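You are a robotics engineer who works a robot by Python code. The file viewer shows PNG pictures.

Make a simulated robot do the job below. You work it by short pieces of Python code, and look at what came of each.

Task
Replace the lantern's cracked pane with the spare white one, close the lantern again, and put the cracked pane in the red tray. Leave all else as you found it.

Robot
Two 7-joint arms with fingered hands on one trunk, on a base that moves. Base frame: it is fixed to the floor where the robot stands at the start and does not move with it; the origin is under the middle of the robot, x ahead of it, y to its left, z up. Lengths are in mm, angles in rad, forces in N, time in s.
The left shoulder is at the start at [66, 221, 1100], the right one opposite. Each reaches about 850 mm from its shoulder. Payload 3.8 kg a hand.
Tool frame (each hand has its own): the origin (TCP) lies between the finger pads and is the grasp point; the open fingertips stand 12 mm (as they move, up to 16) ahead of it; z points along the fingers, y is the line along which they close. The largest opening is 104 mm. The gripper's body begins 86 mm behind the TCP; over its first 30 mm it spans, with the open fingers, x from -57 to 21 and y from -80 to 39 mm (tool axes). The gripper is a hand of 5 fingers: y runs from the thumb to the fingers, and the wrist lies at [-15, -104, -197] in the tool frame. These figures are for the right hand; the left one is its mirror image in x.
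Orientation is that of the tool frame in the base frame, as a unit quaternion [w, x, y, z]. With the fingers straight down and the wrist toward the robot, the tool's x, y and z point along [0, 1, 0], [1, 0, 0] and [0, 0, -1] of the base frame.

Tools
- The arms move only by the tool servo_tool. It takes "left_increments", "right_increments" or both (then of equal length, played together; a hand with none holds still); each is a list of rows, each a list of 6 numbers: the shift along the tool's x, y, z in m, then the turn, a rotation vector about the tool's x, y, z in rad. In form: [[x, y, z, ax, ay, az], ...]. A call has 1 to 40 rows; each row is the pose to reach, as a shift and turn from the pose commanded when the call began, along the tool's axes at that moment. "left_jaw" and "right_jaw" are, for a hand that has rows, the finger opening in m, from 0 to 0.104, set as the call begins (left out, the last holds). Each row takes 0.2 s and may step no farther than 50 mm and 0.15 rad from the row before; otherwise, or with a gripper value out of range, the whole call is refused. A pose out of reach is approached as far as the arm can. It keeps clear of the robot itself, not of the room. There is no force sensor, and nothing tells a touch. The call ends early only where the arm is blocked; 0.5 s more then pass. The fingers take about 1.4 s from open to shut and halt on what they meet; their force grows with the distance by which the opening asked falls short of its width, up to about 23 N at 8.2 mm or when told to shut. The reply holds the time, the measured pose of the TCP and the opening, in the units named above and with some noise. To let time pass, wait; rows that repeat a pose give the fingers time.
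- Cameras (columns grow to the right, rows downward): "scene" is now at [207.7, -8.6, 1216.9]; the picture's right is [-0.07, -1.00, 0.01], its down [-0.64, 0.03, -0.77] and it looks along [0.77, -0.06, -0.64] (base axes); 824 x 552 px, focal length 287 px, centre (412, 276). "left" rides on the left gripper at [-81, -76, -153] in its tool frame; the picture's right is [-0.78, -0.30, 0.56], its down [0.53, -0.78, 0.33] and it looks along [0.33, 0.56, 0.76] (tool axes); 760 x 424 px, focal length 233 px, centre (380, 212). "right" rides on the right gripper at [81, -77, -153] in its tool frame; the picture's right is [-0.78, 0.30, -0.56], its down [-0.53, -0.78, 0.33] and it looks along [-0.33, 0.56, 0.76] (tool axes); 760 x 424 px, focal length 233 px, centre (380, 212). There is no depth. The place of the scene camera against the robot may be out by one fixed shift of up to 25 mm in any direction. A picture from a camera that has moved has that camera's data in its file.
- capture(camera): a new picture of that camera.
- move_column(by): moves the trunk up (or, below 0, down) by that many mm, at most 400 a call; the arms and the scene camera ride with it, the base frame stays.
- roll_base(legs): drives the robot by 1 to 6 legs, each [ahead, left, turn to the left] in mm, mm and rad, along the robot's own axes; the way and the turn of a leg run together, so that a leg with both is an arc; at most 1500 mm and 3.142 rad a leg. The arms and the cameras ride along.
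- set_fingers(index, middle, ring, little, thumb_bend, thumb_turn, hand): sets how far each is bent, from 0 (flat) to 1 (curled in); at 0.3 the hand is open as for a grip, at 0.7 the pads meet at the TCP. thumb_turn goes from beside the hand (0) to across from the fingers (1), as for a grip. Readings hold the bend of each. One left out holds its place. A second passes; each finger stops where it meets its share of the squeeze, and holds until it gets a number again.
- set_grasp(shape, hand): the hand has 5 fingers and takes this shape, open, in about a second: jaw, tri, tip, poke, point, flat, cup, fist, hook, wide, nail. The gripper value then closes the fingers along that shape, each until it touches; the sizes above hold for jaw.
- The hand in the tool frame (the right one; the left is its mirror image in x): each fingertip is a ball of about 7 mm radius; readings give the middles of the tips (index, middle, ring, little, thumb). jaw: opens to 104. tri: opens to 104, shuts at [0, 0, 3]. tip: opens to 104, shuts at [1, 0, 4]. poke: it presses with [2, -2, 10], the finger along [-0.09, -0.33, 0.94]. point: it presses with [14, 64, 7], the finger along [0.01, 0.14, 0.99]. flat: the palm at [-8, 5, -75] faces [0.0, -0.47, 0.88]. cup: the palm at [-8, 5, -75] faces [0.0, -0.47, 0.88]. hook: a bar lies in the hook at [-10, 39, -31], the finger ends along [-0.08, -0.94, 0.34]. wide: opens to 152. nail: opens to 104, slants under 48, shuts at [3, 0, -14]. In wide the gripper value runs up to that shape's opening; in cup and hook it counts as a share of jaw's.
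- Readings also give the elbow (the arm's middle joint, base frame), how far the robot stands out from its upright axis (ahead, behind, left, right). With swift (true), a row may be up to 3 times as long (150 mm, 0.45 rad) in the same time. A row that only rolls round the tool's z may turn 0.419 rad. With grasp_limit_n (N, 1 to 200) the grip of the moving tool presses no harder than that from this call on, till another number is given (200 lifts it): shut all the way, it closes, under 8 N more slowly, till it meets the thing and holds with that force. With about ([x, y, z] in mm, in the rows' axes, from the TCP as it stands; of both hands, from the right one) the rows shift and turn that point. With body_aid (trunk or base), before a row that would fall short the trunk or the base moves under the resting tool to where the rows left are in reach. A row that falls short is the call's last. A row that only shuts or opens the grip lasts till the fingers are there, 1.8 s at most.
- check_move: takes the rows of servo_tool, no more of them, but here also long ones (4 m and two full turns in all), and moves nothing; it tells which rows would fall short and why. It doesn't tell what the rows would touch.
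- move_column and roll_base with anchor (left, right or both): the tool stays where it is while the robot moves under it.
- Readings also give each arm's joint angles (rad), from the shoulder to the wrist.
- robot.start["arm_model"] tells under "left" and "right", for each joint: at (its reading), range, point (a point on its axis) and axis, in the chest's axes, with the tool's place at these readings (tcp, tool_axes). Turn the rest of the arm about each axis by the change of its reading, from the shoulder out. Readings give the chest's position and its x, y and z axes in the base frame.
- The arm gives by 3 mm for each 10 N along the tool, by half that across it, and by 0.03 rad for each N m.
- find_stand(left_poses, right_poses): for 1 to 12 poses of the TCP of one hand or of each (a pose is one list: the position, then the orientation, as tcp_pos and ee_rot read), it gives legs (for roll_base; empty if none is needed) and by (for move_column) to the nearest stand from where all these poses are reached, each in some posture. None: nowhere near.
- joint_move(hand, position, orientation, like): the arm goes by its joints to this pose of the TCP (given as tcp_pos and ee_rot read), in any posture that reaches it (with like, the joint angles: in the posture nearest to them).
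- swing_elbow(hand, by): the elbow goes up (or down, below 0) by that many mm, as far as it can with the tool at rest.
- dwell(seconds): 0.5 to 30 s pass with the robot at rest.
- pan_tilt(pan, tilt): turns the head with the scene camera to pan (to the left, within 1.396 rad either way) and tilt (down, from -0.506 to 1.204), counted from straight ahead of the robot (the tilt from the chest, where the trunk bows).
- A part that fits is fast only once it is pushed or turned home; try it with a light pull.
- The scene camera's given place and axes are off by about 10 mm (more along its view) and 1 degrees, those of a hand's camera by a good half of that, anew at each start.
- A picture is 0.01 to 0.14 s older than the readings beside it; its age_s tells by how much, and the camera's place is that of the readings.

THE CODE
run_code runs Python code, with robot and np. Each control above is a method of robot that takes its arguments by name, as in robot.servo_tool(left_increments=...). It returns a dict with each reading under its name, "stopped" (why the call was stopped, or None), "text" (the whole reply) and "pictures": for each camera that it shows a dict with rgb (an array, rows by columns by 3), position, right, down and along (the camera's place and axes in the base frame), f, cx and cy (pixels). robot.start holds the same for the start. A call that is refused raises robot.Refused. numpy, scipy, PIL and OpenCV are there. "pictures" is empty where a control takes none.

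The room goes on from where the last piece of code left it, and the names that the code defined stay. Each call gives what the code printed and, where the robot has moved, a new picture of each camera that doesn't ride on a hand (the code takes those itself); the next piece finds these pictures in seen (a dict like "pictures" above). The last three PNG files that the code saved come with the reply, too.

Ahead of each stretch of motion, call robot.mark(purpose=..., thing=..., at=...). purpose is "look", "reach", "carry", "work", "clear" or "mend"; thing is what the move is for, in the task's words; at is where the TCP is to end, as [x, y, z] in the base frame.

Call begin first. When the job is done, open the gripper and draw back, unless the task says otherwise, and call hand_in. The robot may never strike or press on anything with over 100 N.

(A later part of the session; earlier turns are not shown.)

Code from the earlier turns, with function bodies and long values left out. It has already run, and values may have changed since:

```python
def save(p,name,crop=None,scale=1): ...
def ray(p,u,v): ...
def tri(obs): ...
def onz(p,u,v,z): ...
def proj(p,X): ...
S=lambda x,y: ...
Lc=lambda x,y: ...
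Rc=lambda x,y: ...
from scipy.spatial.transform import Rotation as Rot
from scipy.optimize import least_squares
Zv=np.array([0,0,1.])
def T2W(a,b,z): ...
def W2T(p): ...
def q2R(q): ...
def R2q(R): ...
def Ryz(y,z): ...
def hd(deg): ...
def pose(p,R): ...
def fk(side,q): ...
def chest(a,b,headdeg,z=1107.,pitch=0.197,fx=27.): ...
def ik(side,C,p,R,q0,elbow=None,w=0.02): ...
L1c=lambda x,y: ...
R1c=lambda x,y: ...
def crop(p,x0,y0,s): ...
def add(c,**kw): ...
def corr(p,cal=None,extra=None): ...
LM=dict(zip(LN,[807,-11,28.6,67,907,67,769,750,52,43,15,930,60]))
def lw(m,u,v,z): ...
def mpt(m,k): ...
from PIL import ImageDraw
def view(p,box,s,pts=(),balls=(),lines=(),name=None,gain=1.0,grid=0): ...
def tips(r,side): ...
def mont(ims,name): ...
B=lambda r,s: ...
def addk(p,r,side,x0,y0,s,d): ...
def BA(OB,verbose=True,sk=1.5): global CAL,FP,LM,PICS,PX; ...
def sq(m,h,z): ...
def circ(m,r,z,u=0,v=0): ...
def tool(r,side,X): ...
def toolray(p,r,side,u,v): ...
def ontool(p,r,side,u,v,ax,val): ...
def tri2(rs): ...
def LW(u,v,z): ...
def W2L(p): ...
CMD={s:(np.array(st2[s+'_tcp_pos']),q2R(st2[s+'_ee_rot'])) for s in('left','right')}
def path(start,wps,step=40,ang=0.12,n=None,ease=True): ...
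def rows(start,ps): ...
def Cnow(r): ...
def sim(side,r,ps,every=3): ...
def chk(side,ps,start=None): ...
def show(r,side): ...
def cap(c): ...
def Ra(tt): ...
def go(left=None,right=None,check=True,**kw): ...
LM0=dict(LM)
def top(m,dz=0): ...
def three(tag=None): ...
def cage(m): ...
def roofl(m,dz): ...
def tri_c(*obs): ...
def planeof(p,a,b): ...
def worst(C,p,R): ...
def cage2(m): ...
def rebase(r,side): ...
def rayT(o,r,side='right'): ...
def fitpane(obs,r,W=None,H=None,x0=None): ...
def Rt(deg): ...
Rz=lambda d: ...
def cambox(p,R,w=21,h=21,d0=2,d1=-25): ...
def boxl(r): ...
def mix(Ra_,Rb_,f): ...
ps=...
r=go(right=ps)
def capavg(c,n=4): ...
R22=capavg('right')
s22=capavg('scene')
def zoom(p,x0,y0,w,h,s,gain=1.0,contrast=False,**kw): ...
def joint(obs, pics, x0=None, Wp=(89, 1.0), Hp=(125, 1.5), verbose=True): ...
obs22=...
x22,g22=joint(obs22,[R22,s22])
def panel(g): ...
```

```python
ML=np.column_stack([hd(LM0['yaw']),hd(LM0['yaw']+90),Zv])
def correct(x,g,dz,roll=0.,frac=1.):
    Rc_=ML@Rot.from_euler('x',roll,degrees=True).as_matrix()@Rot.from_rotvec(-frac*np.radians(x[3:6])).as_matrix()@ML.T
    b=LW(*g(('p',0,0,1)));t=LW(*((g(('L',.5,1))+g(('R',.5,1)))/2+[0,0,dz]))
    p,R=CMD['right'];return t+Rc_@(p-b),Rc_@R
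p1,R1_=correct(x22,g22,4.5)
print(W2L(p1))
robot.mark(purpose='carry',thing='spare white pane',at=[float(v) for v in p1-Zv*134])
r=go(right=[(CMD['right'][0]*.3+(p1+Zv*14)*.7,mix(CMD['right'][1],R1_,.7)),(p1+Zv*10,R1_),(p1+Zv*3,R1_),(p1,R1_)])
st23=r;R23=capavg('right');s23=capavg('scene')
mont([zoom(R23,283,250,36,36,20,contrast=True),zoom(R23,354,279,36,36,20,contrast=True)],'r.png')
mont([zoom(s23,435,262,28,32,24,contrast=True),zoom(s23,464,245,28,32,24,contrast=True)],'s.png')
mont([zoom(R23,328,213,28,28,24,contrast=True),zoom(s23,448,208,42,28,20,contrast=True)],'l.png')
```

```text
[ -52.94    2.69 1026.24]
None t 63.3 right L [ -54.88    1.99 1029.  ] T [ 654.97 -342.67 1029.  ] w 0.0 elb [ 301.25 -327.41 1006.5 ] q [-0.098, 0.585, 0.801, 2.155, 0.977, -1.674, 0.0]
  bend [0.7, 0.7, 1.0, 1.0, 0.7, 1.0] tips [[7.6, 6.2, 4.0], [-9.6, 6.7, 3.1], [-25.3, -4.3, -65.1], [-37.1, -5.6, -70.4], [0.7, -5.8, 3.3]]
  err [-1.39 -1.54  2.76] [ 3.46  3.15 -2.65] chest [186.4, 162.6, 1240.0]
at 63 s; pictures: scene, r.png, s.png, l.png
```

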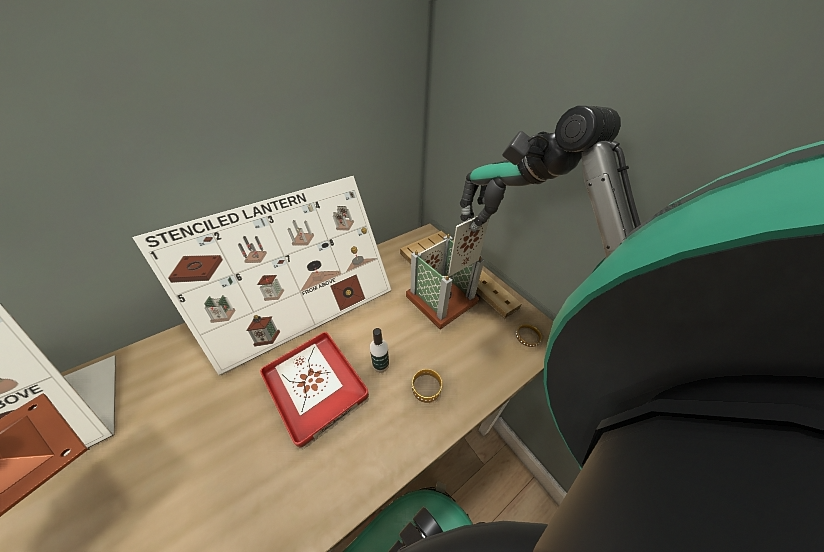

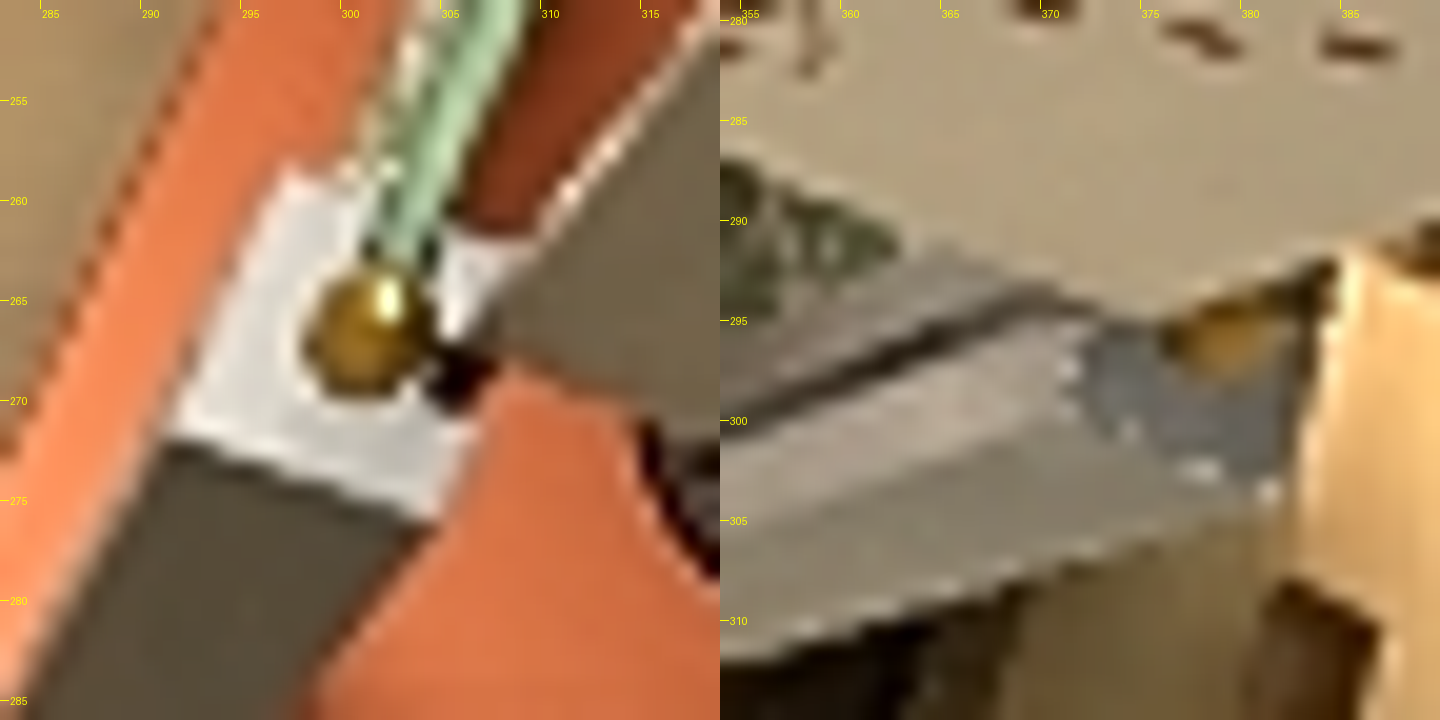

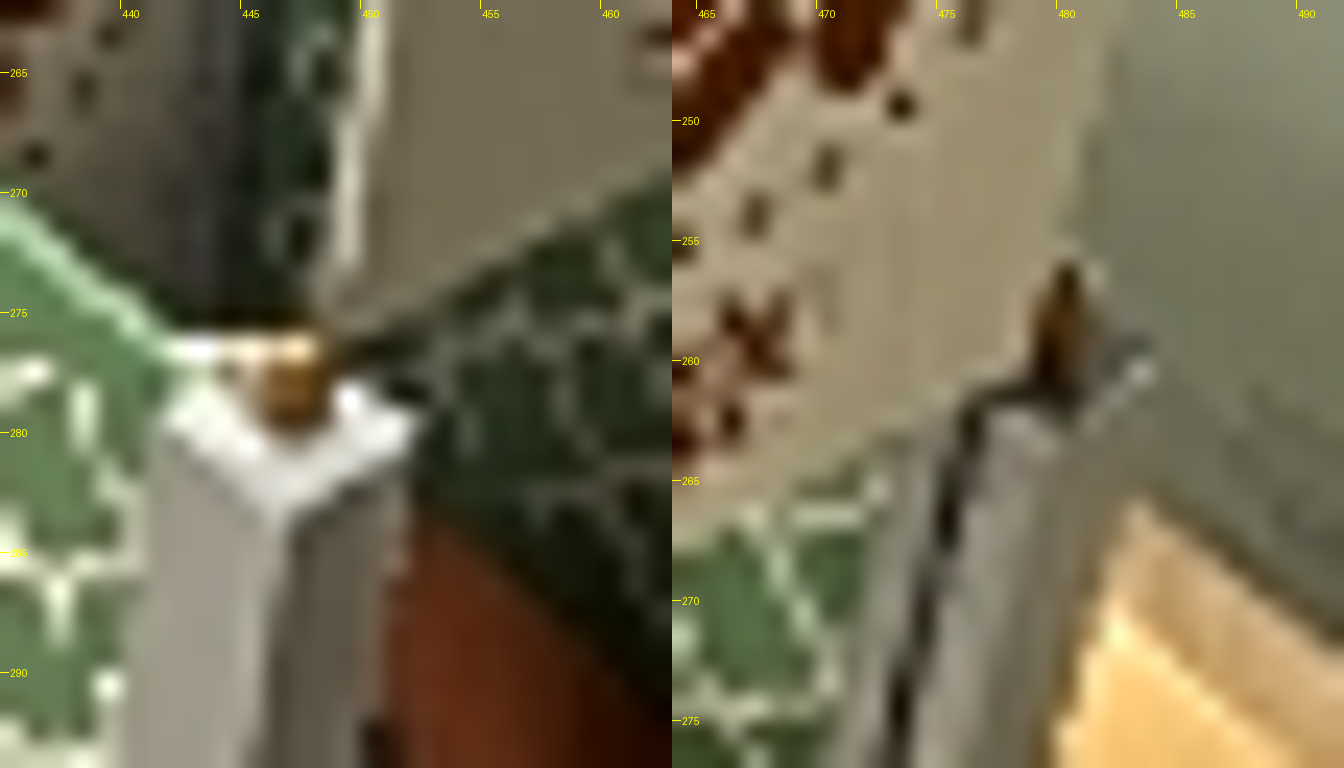

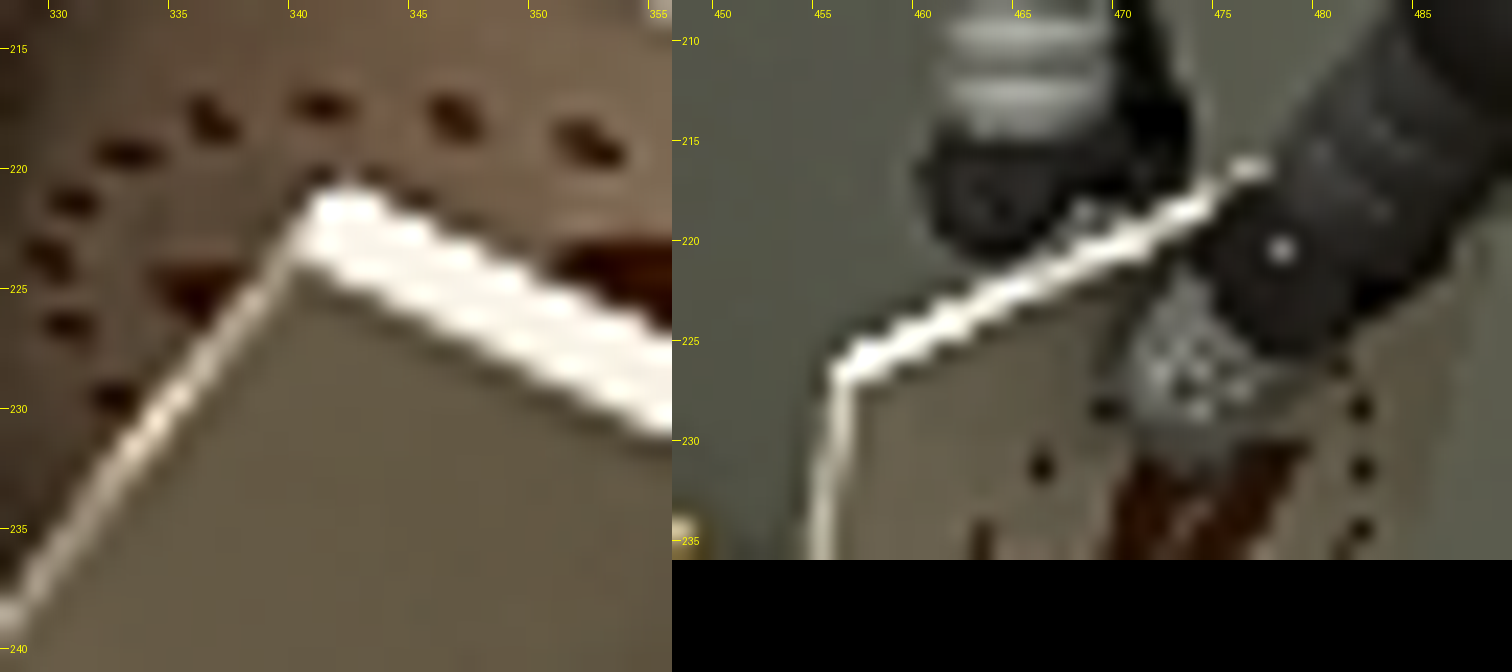

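```python
from scipy.ndimage import map_coordinates,gaussian_filter1d
def profile(p,pt,n,tn,rng=3.0):
    s=np.arange(-rng-1,rng+1.01,0.1);a=p['rgb'].astype(float);acc=0
    for o in(-0.7,0,0.7):
        xy=pt[None]+s[:,None]*n[None]+o*tn[None]-0.5
        acc=acc+np.stack([map_coordinates(a[...,c],[xy[:,1],xy[:,0]],order=1,mode='nearest') for c in range(3)],1)
    return s,gaussian_filter1d(acc/3,3,axis=0)
def findedge(p,pt,n,tn,kind,rng):
    s,v=profile(p,pt,n,tn,rng)
    if kind=='e': w=np.linalg.norm(np.gradient(v,axis=0),axis=1)*10
    else:
        y=v.mean(1);w=y-0.5*(np.roll(y,13)+np.roll(y,-13));w=w if kind=='b' else -w
    m=np.abs(s)<=rng;i=np.argmax(np.where(m,w,-1e9))
    if abs(s[i])>rng-0.15 or w[i]<6: return None
    k=(np.abs(s-s[i])<0.9);ww=np.clip(w[k]-0.6*w[i],0,None)
    return pt+n*(ww@s[k]/ww.sum())
def model(x):
    Rp=Rot.from_rotvec(np.radians(x[3:6])).as_matrix();W,H=x[6:8];ps_,zt_=x[12:14]
    def g(k):
        if k[0]=='p': return x[:3]+Rp@np.array([k[1]*1.5,k[2]*W/2,-k[3]*H])
        d=k[3] if len(k)>3 else 0
        o=x[8:10]+d*x[14:16] if k[0]=='L' else x[10:12]+d*x[16:18];sg=-1 if k[0]=='L' else 1
        return np.array([o[0]+k[1]*ps_,o[1]+sg*k[2]*ps_,zt_-130*d])
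    return g
def edgefit(E,pics,x0,pts=(),iters=3,prior=None,show_=True):
    x=np.concatenate([x0[:18],np.zeros(6*len(pics))])
    def cams(x): return {id(p):corr(p,None,e) for p,e in zip(pics,x[18:].reshape(-1,6))}
    for it in range(iters):
        g=model(x);cp=cams(x);ms=[]
        for p,k1,k2,t0,t1,kind in E:
            A_,B_=LW(*g(k1)),LW(*g(k2));c=cp[id(p)];a,b=proj(c,A_),proj(c,B_);tn=(b-a)/np.linalg.norm(b-a);n=np.array([-tn[1],tn[0]])
            N=max(3,int(np.linalg.norm(proj(c,A_+t1*(B_-A_))-proj(c,A_+t0*(B_-A_)))/1.5))
            q=[findedge(p,proj(c,A_+t*(B_-A_)),n,tn,kind,1.8 if it==0 else 1.2) for t in np.linspace(t0,t1,N)]
            ms.append(np.array([v for v in q if v is not None]).reshape(-1,2))
        def lines(x):
            g=model(x);cp=cams(x);out=[]
            for (p,k1,k2,*_),m_ in zip(E,ms):
                a,b=proj(cp[id(p)],LW(*g(k1))),proj(cp[id(p)],LW(*g(k2)));tn=(b-a)/np.linalg.norm(b-a);out.append((m_-a)@np.array([-tn[1],tn[0]]))
            return out
        def f(x):
            g=model(x);cp=cams(x)
            res=[e/(0.2*np.sqrt(max(len(e),4)/3)) for e in lines(x)]+[(proj(cp[id(p)],LW(*g(k)))-[u,v])/0.4 for k,p,u,v in pts]
            pr=[(x[6]-89)/1,(x[7]-124.5)/1.5,(x[12]-16)/.5,(x[13]-912.2)/1.,*(x[14:18]/1.5)]
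            return np.concatenate(res+[pr,(x[18:].reshape(-1,6)/np.array([.7,.7,.7,2,2,2])).ravel()]+([prior(x)] if prior else []))
        s=least_squares(f,x,loss='soft_l1',f_scale=1.5);x=s.x
    g=model(x);Cv=np.linalg.inv(s.jac.T@s.jac)
    def rel(x):
        g=model(x);return np.concatenate([g(('p',0,1,1))-g(('L',.5,1)),g(('p',0,-1,1))-g(('R',.5,1))])
    Jr=np.array([(rel(x+np.eye(len(x))[i]*1e-4)-rel(x))/1e-4 for i in range(len(x))]).T
    print('x',x[:18]);print('sd',np.sqrt(np.diag(Cv))[:18]);print('edge res',[(len(e),round(float(e.mean()),2),round(float(e.std()),2)) if len(e) else None for e in lines(x)])
    print('rel',rel(x),'sd',np.sqrt(np.diag(Jr@Cv@Jr.T)))
    return x,g
P=lambda *k:('p',)+k
def edges(Rp_,sp_):
    return [(Rp_,P(-1,1,0),P(-1,-1,0),.04,.4,'e'),(Rp_,P(1,1,0),P(1,-1,0),.04,.3,'e'),(Rp_,P(0,1,0),P(0,1,1),.05,.75,'b'),(Rp_,P(-1,1,1),P(-1,-1,1),.08,.85,'e'),(Rp_,P(-1,-1,1),P(-1,-1,0),.13,.4,'e'),
    (Rp_,('L',0,0),('L',0,1),.15,.85,'e'),(Rp_,('L',0,0),('L',1,0),.12,.88,'e'),(Rp_,('L',0,0),('L',0,0,1),.08,.9,'e'),(Rp_,('L',0,1),('L',0,1,1),.08,.7,'e'),
    (Rp_,('R',.5,1),('R',.5,1,1),.06,.85,'d'),(Rp_,('R',0,0),('R',0,0,1),.08,.85,'e'),(Rp_,('R',0,0),('R',1,0),.1,.7,'e'),(Rp_,('R',1,1),('R',1,1,1),.1,.6,'e'),
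    (sp_,P(0,1,0),P(0,-1,0),.06,.5,'b'),(sp_,P(0,1,0),P(0,1,1),.06,.9,'b'),(sp_,P(-1,1,1),P(-1,-1,1),.1,.75,'e'),(sp_,P(-1,-1,1),P(-1,-1,0),.12,.7,'e'),
    (sp_,('L',0,0),('L',0,1),.2,.8,'e'),(sp_,('L',0,0),('L',1,0),.2,.8,'e'),(sp_,('L',0,0),('L',0,0,1),.08,.9,'e'),(sp_,('L',0,1),('L',0,1,1),.08,.9,'e'),(sp_,('L',1,0),('L',1,0,1),.08,.9,'e'),
    (sp_,('R',.5,1),('R',.5,1,1),.06,.8,'d'),(sp_,('R',0,0),('R',0,0,1),.15,.6,'e'),(sp_,('R',1,1),('R',1,1,1),.12,.6,'e')]
xa,ga=edgefit(edges(R22,s22),[R22,s22],np.concatenate([x22[:14],np.zeros(4)]),pts=obs22)
obs23=[(P(-1,1,0),R23,340.0,223.8),(P(1,1,0),R23,342.0,220.3),(P(-1,1,1),R23,305.7,267.3),(P(-1,-1,1),R23,375.6,295.6),
(('L',0,0),R23,291.2,271.5),(('L',0,1),R23,304.8,276.0),(('L',1,0),R23,297.3,258.2),(('L',.5,1),R23,307.3,269.3),
(('R',0,1),R23,371.0,299.8),(('R',0,0),R23,382.0,304.3),
(P(-1,1,0),s23,457.0,227.5),(P(-1,1,1),s23,449.8,276.0),(P(-1,-1,1),s23,478.8,259.3),
(('L',0,0),s23,446.9,283.3),(('L',0,1),s23,452.6,279.6),(('L',1,0),s23,441.8,279.4),(('R',0,1),s23,479.3,263.8),(('R',0,0),s23,484.2,260.2)]
x23,g23=joint(obs23,[R23,s23])
xb,gb=edgefit(edges(R23,s23),[R23,s23],np.concatenate([x23[:14],xa[14:18]]),pts=obs23)
```

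```text
x [ -49.66   -0.29 1060.04   -1.19    1.69    4.11   89.38  124.88  -60.01   58.71  -60.19  -57.14   16.3   911.72    0.34   -0.12   -1.03    0.73]
sd [0.91 0.84 0.94 0.2  0.22 0.21 0.54 0.88 0.91 0.84 0.97 1.04 0.11 0.89 0.64 0.41 0.91 1.28]
edge res [(28, 0.05, 0.08), (20, -0.02, 0.1), (27, 0.02, 0.16), (36, -0.0, 0.19), (9, 0.0, 0.27), (6, 0.08, 0.04), (7, 0.16, 0.09), (10, -0.11, 0.04), (8, 0.17, 0.09), (16, 0.01, 0.07), (16, -0.17, 0.15), (5, -0.1, 0.32), (10, 0.26, 0.46), (11, -0.09, 0.05), (29, 0.07, 0.11), (13, 0.25, 0.39), (17, 0.05, 0.18), (3, 0.0, 0.04), (3, -0.05, 0.02), (20, -0.14, 0.16), (20, -0.06, 0.19), (20, 0.33, 0.51), (19, 0.07, 0.09), (11, 0.01, 0.1), (12, -0.09, 0.51)]
rel [-4.59 -0.86 22.64  2.02 -6.73 24.4 ] sd [0.33 0.3  0.83 0.39 0.5  0.81]
x [ -49.84   -1.93 1039.61    0.99    0.78   -1.58   89.29  120.3   -58.73   57.38  -59.36  -57.81   15.7   912.21]
sd [1.06 0.9  1.3  0.26 0.4  0.34 0.61 1.46 0.89 0.86 0.94 1.09 0.23 0.89]
res px [[0.2, -0.1], [-0.4, 0.0], [0.2, 0.2], [-0.0, -0.1], [0.0, -0.2], [0.0, 0.1], [-0.2, 0.1], [0.2, 0.2], [-0.2, 0.2], [0.1, -0.3], [0.1, -0.2], [-0.5, 0.0], [0.2, 0.2], [0.0, 0.1], [-0.2, 0.4], [-0.1, -0.4], [0.3, -0.5], [0.1, 0.2]]
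bottom corners [-50.21  44.8  920.11] [-52.68 -44.44 918.58]
mouths [-50.88  41.68 912.21] [-51.51 -42.11 912.21]
rel [ 0.67  3.12  7.9  -1.17 -2.33  6.37] sd [0.56 0.44 1.21 0.58 0.69 1.13]
x [ -50.21   -1.93 1040.63    0.82    0.32   -1.7    89.69  123.59  -58.79   57.6   -59.27  -58.59   16.25  911.61    0.08   -0.01   -0.47    1.29]
sd [0.9  0.87 0.98 0.21 0.24 0.23 0.55 0.9  0.88 0.84 0.94 1.06 0.11 0.9  0.66 0.42 0.93 1.37]
edge res [(28, 0.02, 0.07), (20, 0.0, 0.07), (28, -0.03, 0.11), (37, -0.01, 0.19), (9, -0.02, 0.25), (6, 0.01, 0.07), (7, 0.13, 0.08), (12, -0.01, 0.11), (9, 0.06, 0.11), (18, 0.29, 0.41), (18, -0.16, 0.14), (5, 0.06, 0.14), (9, -0.0, 0.33), (11, -0.08, 0.08), (28, 0.04, 0.12), (13, 0.16, 0.29), (12, 0.04, 0.13), (3, 0.04, 0.03), (3, -0.04, 0.1), (20, -0.11, 0.16), (20, -0.03, 0.2), (19, 0.23, 0.47), (19, 0.07, 0.09), (11, 0.02, 0.1), (11, -0.1, 0.6)]
rel [ 1.11  3.33  6.08 -1.07 -2.63  4.8 ] sd [0.35 0.31 0.83 0.39 0.5  0.81]
at 63 s; pictures: none, as the robot has not moved
```

```python
def adjust(g,du=0,dv=0,dz=0,roll=0,pitch=0,yaw=0):
    Rc_=ML@Rot.from_rotvec(np.radians([roll,pitch,yaw])).as_matrix()@ML.T;b=LW(*g(P(0,0,1)));p,R=CMD['right']
    return b+ML@np.array([du,dv,dz])+Rc_@(p-b),Rc_@R
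def delta(ra,rb,side='right'):
    Ra_,Rb_=q2R(ra[side+'_ee_rot']),q2R(rb[side+'_ee_rot'])
    return ML.T@(np.array(rb[side+'_tcp_pos'])-ra[side+'_tcp_pos']),np.degrees(ML.T@Rot.from_matrix(Rb_@Ra_.T).as_rotvec())
def carry(x,pa,pb):
    """pane pose moved with the hand camera from picture pa to pb"""
    Ma,Mb=[np.column_stack([corr(p)[k] for k in('right','down','along')]) for p in(pa,pb)];Rr=Mb@Ma.T
    y=x[:18].copy();y[:3]=ML.T@(corr(pb)['position']+Rr@(LW(*x[:3])-corr(pa)['position'])-LW(0,0,0))
    y[3:6]=np.degrees((Rot.from_matrix(ML.T@Rr@ML)*Rot.from_rotvec(np.radians(x[3:6]))).as_rotvec());return y
tg=adjust(gb,du=0,dv=-0.35,dz=-3,roll=-0.6,pitch=0,yaw=1.45)
print('cmd delta',ML.T@(tg[0]-CMD['right'][0]))
r=go(right=path(CMD['right'],[tg],n=2))
st24=r;R24=capavg('right');s24=capavg('scene');print(delta(st23,st24))
xc,gc=edgefit(edges(R24,s24),[R24,s24],carry(xb,R23,R24),iters=4)
def pv(p,g): 
    return [[LW(*g(P(a,b,1))) for a,b in[(-1,1),(-1,-1),(1,-1),(1,1),(-1,1)]]]
mont([zoom(R24,285,250,36,36,20,contrast=True),zoom(R24,356,279,36,36,20,contrast=True)],'r.png')
mont([zoom(s24,435,262,28,32,24,contrast=True),zoom(s24,464,245,28,32,24,contrast=True)],'s.png')
```

```text
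cmd delta [-0.09  0.74 -3.04]
None t 64.1 right L [ -53.17    4.59 1024.  ] T [ 656.53 -339.97 1024.  ] w 0.0 elb [ 296.52 -324.04 1006.6 ] q [-0.103, 0.585, 0.796, 2.155, 0.981, -1.665, -0.023]
  bend [0.7, 0.7, 1.0, 1.0, 0.7, 1.0] tips [[7.6, 6.2, 4.0], [-9.6, 6.7, 3.1], [-25.3, -4.3, -65.1], [-37.1, -5.6, -70.4], [0.7, -5.8, 3.3]]
  err [-0.67  0.95  0.79] [ 2.69  1.02 -3.85] chest [186.4, 162.5, 1240.0]
(array([ 1.72,  2.6 , -5.  ]), array([-0.7 , -0.09,  1.38]))
x [ -51.2    -0.23 1038.21    0.2     0.11   -0.72   89.19  124.55  -59.62   57.97  -59.97  -58.29   16.3   911.53   -0.09    0.1    -0.59    0.96]
sd [0.95 0.9  1.05 0.25 0.26 0.28 0.62 0.96 0.89 0.84 0.98 1.07 0.12 0.92 0.67 0.42 0.93 1.31]
edge res [(28, 0.02, 0.12), (20, -0.01, 0.09), (28, -0.0, 0.09), (37, -0.0, 0.27), (9, 0.03, 0.33), (6, 0.03, 0.07), (7, 0.07, 0.1), (12, -0.1, 0.07), (9, 0.18, 0.1), (19, 0.14, 0.26), (18, -0.12, 0.12), (5, 0.02, 0.15), (7, 0.11, 0.44), (11, -0.03, 0.07), (28, 0.02, 0.1), (12, 0.05, 0.28), (13, 0.02, 0.16), (3, 0.01, 0.03), (3, -0.03, 0.09), (20, -0.14, 0.15), (20, -0.04, 0.21), (19, 0.25, 0.47), (19, 0.06, 0.1), (12, 0.03, 0.17), (11, -0.08, 0.41)]
rel [ 0.6   3.12  2.28 -0.17 -2.41  1.98] sd [0.4  0.37 0.91 0.46 0.58 0.88]
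at 64 s; pictures: scene, r.png, s.png
```

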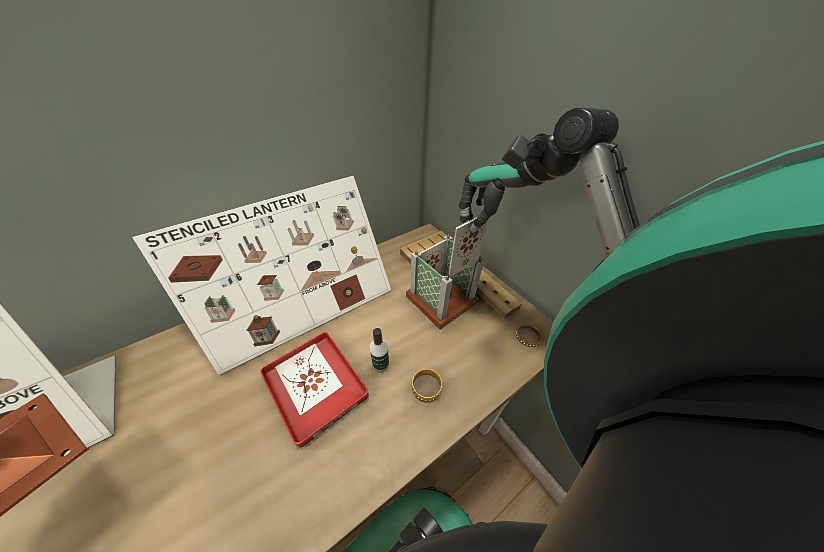

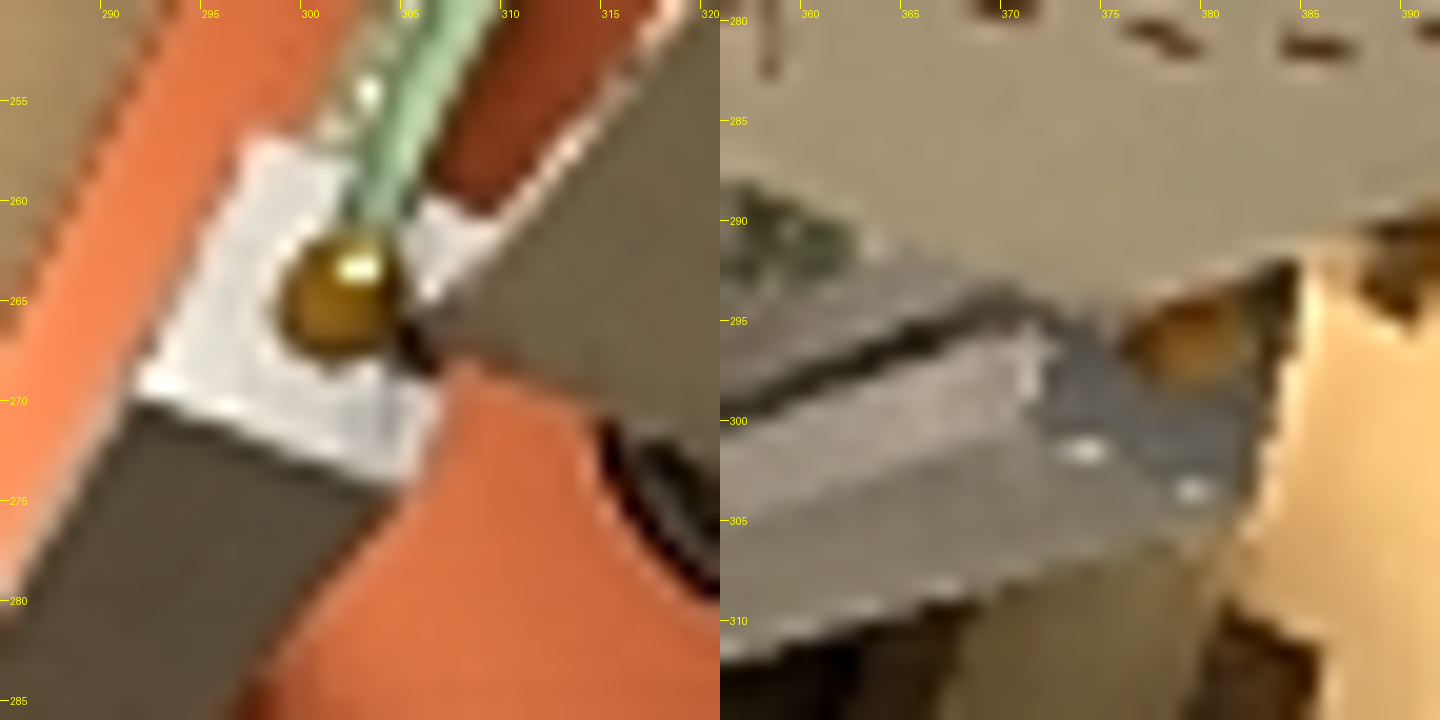

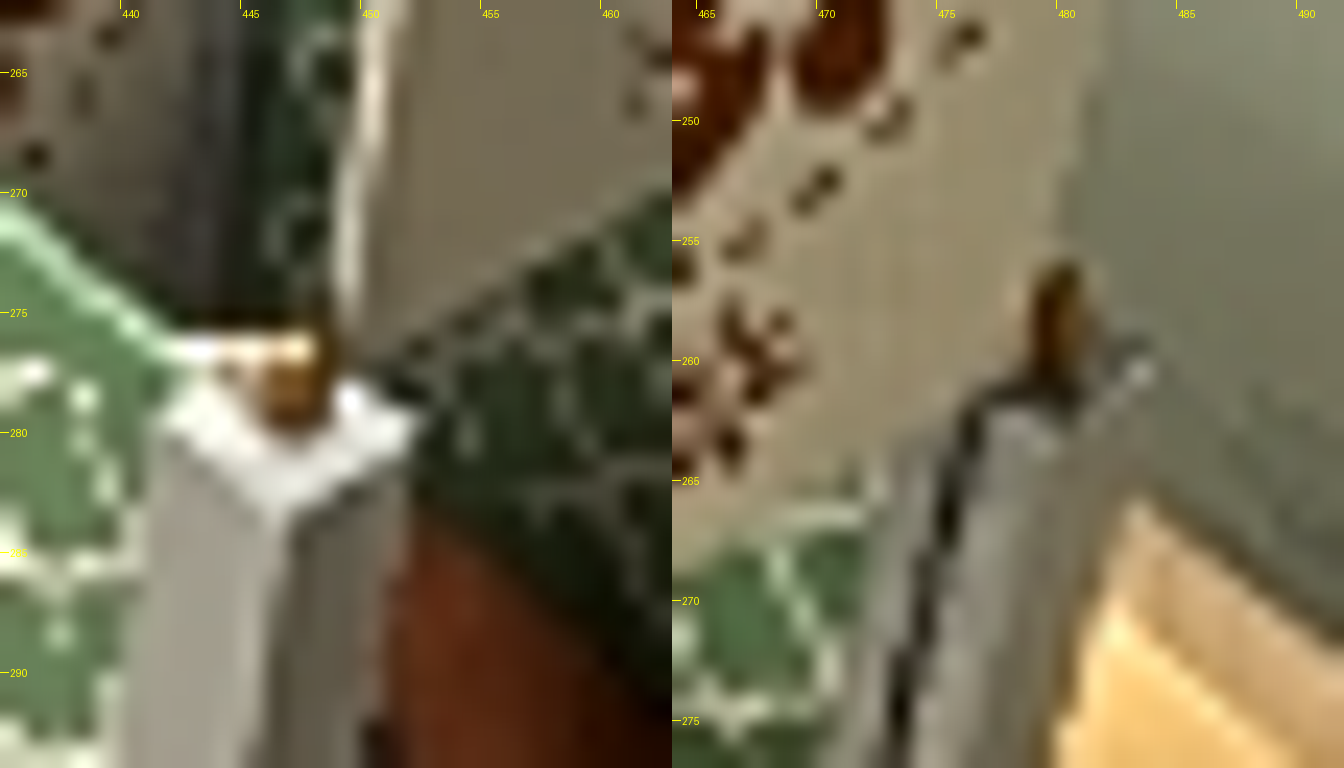

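```python
tg=adjust(gc,du=-0.2,dv=-0.3,dz=0,roll=-0.1,yaw=0.45)
robot.mark(purpose='work',thing='spare white pane',at=[float(v) for v in tg[0]-Zv*131])
r=go(right=[(tg[0]-Zv*z,tg[1]) for z in (0.8,2.2,4,6,8)])
st25=r;R25=capavg('right');s25=capavg('scene');print(delta(st24,st25))
xd,gd=edgefit(edges(R25,s25),[R25,s25],carry(xc,R24,R25),iters=4)
mont([zoom(R25,285,248,36,36,20,contrast=True),zoom(R25,358,279,36,36,20,contrast=True)],'r.png')
mont([zoom(s25,435,262,28,32,24,contrast=True),zoom(s25,464,245,28,32,24,contrast=True)],'s.png')
mont([view(R24,(280,200,420,320),5.4,gain=1.3),view(R25,(280,200,420,320),5.4,gain=1.3)],'l.png')
```

```text
None t 65.4 right L [ -53.83    3.12 1015.6 ] T [ 655.96 -341.47 1015.6 ] w 0.0 elb [ 296.59 -321.   1003.4 ] q [-0.117, 0.569, 0.792, 2.149, 0.976, -1.648, -0.045]
  bend [0.69, 0.7, 1.0, 1.0, 0.7, 1.0] tips [[8.0, 6.4, 5.0], [-9.6, 6.7, 3.1], [-25.3, -4.3, -65.1], [-37.1, -5.6, -70.4], [0.7, -5.8, 3.3]]
  err [-0.42 -0.43  0.4 ] [ 4.59  1.1  -1.14] chest [186.4, 162.6, 1240.0]
(array([-0.66, -1.46, -8.4 ]), array([-0.  , -0.05,  0.6 ]))
x [ -52.14    1.61 1028.98   -1.51    0.52    0.61   89.23  124.26  -60.77   58.96  -61.02  -59.3    16.26  911.38    0.23   -0.13    0.39    1.39]
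sd [1.03 0.91 1.1  0.24 0.26 0.27 0.62 1.01 0.96 0.84 1.04 1.08 0.12 0.96 0.67 0.41 0.94 1.39]
edge res [(28, 0.02, 0.08), (20, 0.0, 0.08), (26, -0.01, 0.1), (36, 0.01, 0.14), (9, -0.02, 0.1), (7, 0.02, 0.06), (7, 0.03, 0.09), (13, -0.07, 0.1), (11, 0.07, 0.2), (19, 0.23, 0.34), (20, -0.1, 0.25), (5, 0.01, 0.14), (6, -0.12, 0.16), (11, -0.03, 0.05), (26, 0.06, 0.17), (13, -0.02, 0.17), (16, 0.06, 0.15), (3, -0.0, 0.04), (3, -0.05, 0.07), (20, -0.11, 0.15), (20, -0.03, 0.2), (20, 0.2, 0.49), (19, 0.09, 0.12), (12, -0.08, 0.4), (10, -0.1, 0.39)]
rel [-1.08  0.21 -7.78  0.12 -3.22 -5.43] sd [0.4  0.38 0.95 0.48 0.58 0.91]
at 65 s; pictures: scene, r.png, s.png, l.png
```

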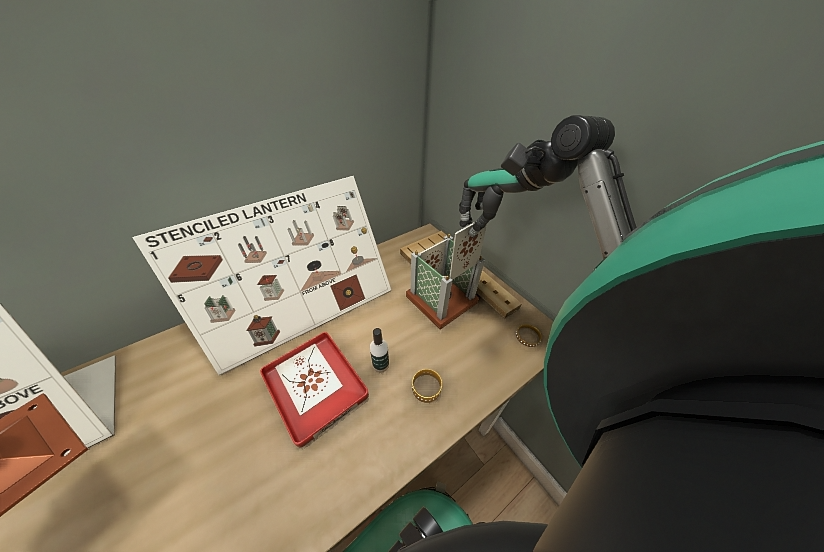

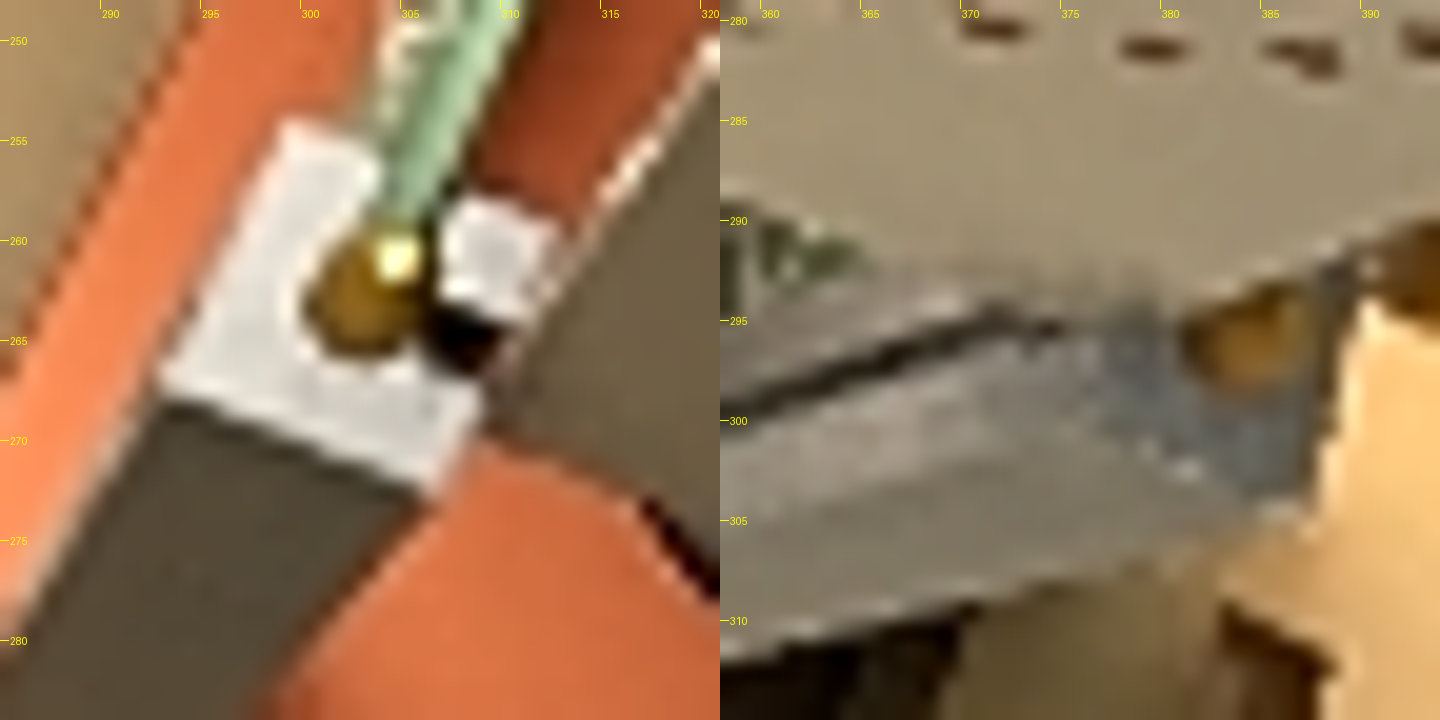

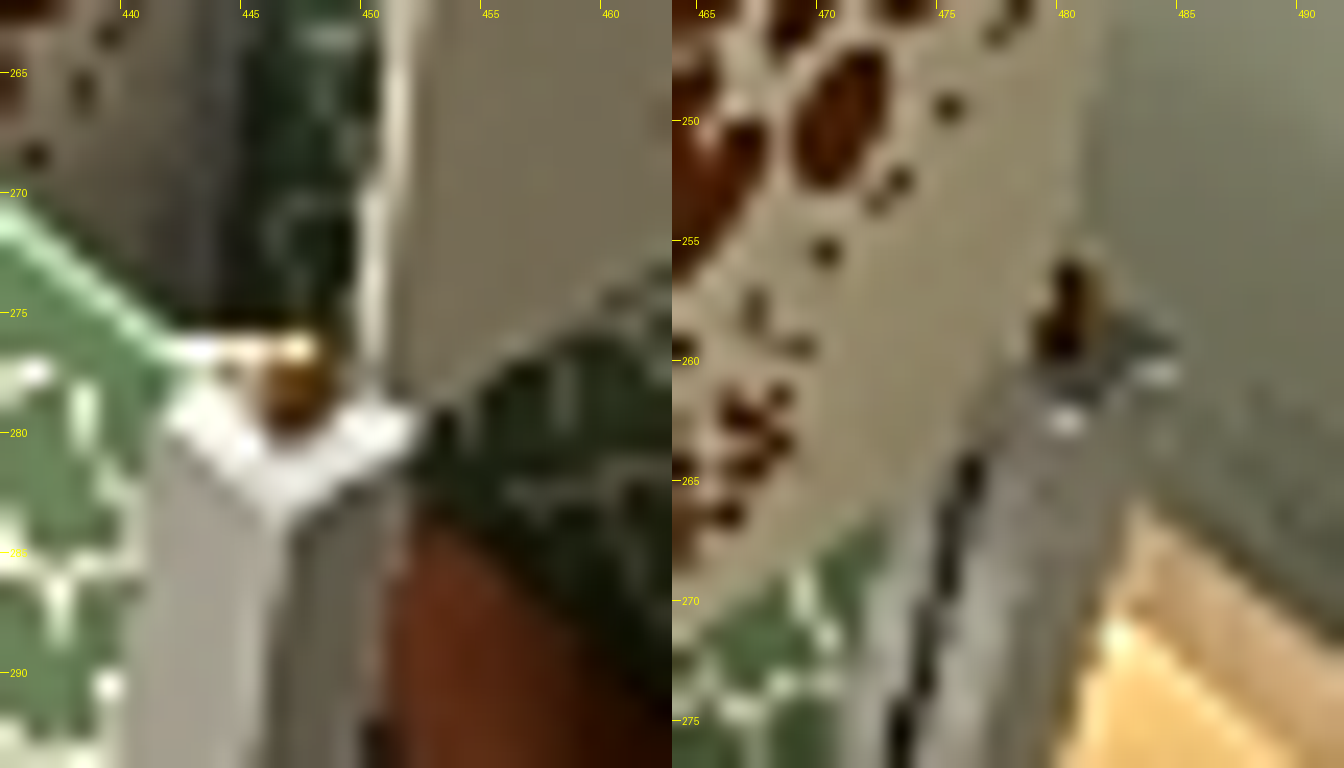

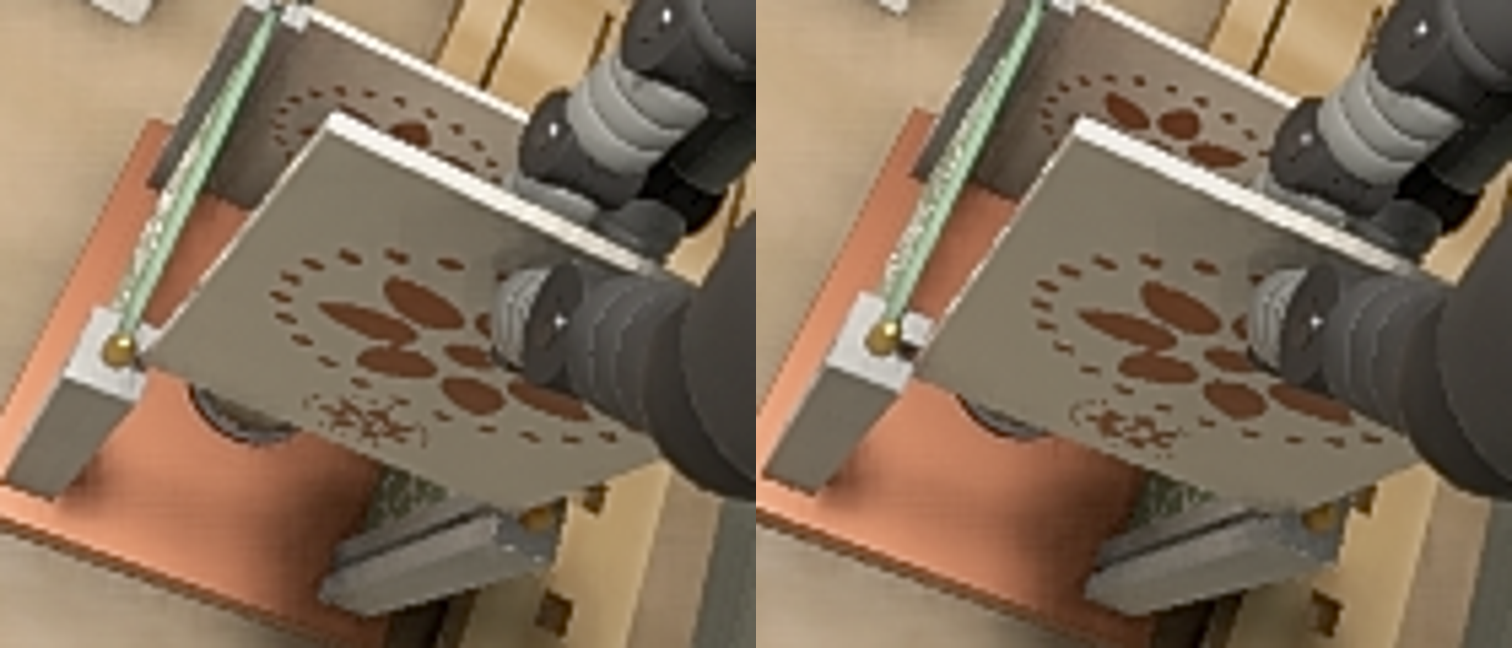

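```python
tg=adjust(gd,du=0.65,dv=1.5,dz=-1,roll=1.5,pitch=-0.4,yaw=-0.9)
print('cmd delta',ML.T@(tg[0]-CMD['right'][0]))
r=go(right=path(CMD['right'],[tg],n=3))
st26=r;R26=capavg('right');s26=capavg('scene');print(delta(st25,st26))
xe,ge=edgefit(edges(R26,s26),[R26,s26],carry(xd,R25,R26),iters=4)
mont([zoom(R26,285,248,36,36,20,contrast=True),zoom(R26,358,279,36,36,20,contrast=True)],'r.png')
mont([zoom(s26,435,262,28,32,24,contrast=True),zoom(s26,464,245,28,32,24,contrast=True)],'s.png')
mont([view(R25,(280,200,420,320),5.4,gain=1.3),view(R26,(280,200,420,320),5.4,gain=1.3)],'l.png')
```

```text
cmd delta [-0.06 -1.39 -0.91]
None t 66.5 right L [ -52.25   -0.31 1014.9 ] T [ 657.73 -344.8  1014.9 ] w 0.0 elb [ 296.42 -321.36 1001.8 ] q [-0.113, 0.56, 0.801, 2.138, 0.981, -1.644, -0.037]
  bend [0.69, 0.7, 1.0, 1.0, 0.7, 1.0] tips [[8.0, 6.4, 5.0], [-9.6, 6.7, 3.1], [-25.3, -4.3, -65.1], [-37.1, -5.6, -70.4], [0.7, -5.8, 3.3]]
  err [ 1.98 -1.48  0.61] [-0.09  1.6  -5.36] chest [186.4, 162.5, 1240.0]
(array([ 1.57, -3.44, -0.7 ]), array([ 1.28, -0.25, -1.14]))
x [ -51.15   -1.19 1028.29   -0.35    0.54   -0.11   89.43  124.25  -60.35   59.22  -60.74  -59.41   16.23  912.07    0.03   -0.04    0.24    1.85]
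sd [0.93 0.88 1.02 0.24 0.26 0.28 0.61 0.99 0.85 0.81 0.94 1.03 0.12 0.83 0.65 0.4  0.99 1.47]
edge res [(28, 0.05, 0.08), (20, -0.04, 0.11), (27, 0.01, 0.14), (37, -0.01, 0.18), (9, 0.0, 0.14), (7, 0.03, 0.06), (7, 0.05, 0.04), (13, -0.08, 0.1), (10, 0.12, 0.25), (19, 0.19, 0.28), (18, -0.17, 0.2), (5, 0.02, 0.13), (6, 0.04, 0.35), (11, -0.01, 0.07), (27, 0.0, 0.23), (13, 0.02, 0.2), (16, 0.0, 0.14), (3, -0.01, 0.03), (3, -0.01, 0.05), (20, -0.11, 0.15), (20, -0.04, 0.2), (19, 0.22, 0.45), (19, 0.12, 0.1), (12, 0.06, 0.32), (11, -0.24, 0.12)]
rel [ 0.   -0.22 -8.3   0.23 -3.48 -7.75] sd [0.39 0.36 0.93 0.47 0.56 0.9 ]
at 66 s; pictures: scene, r.png, s.png, l.png
```

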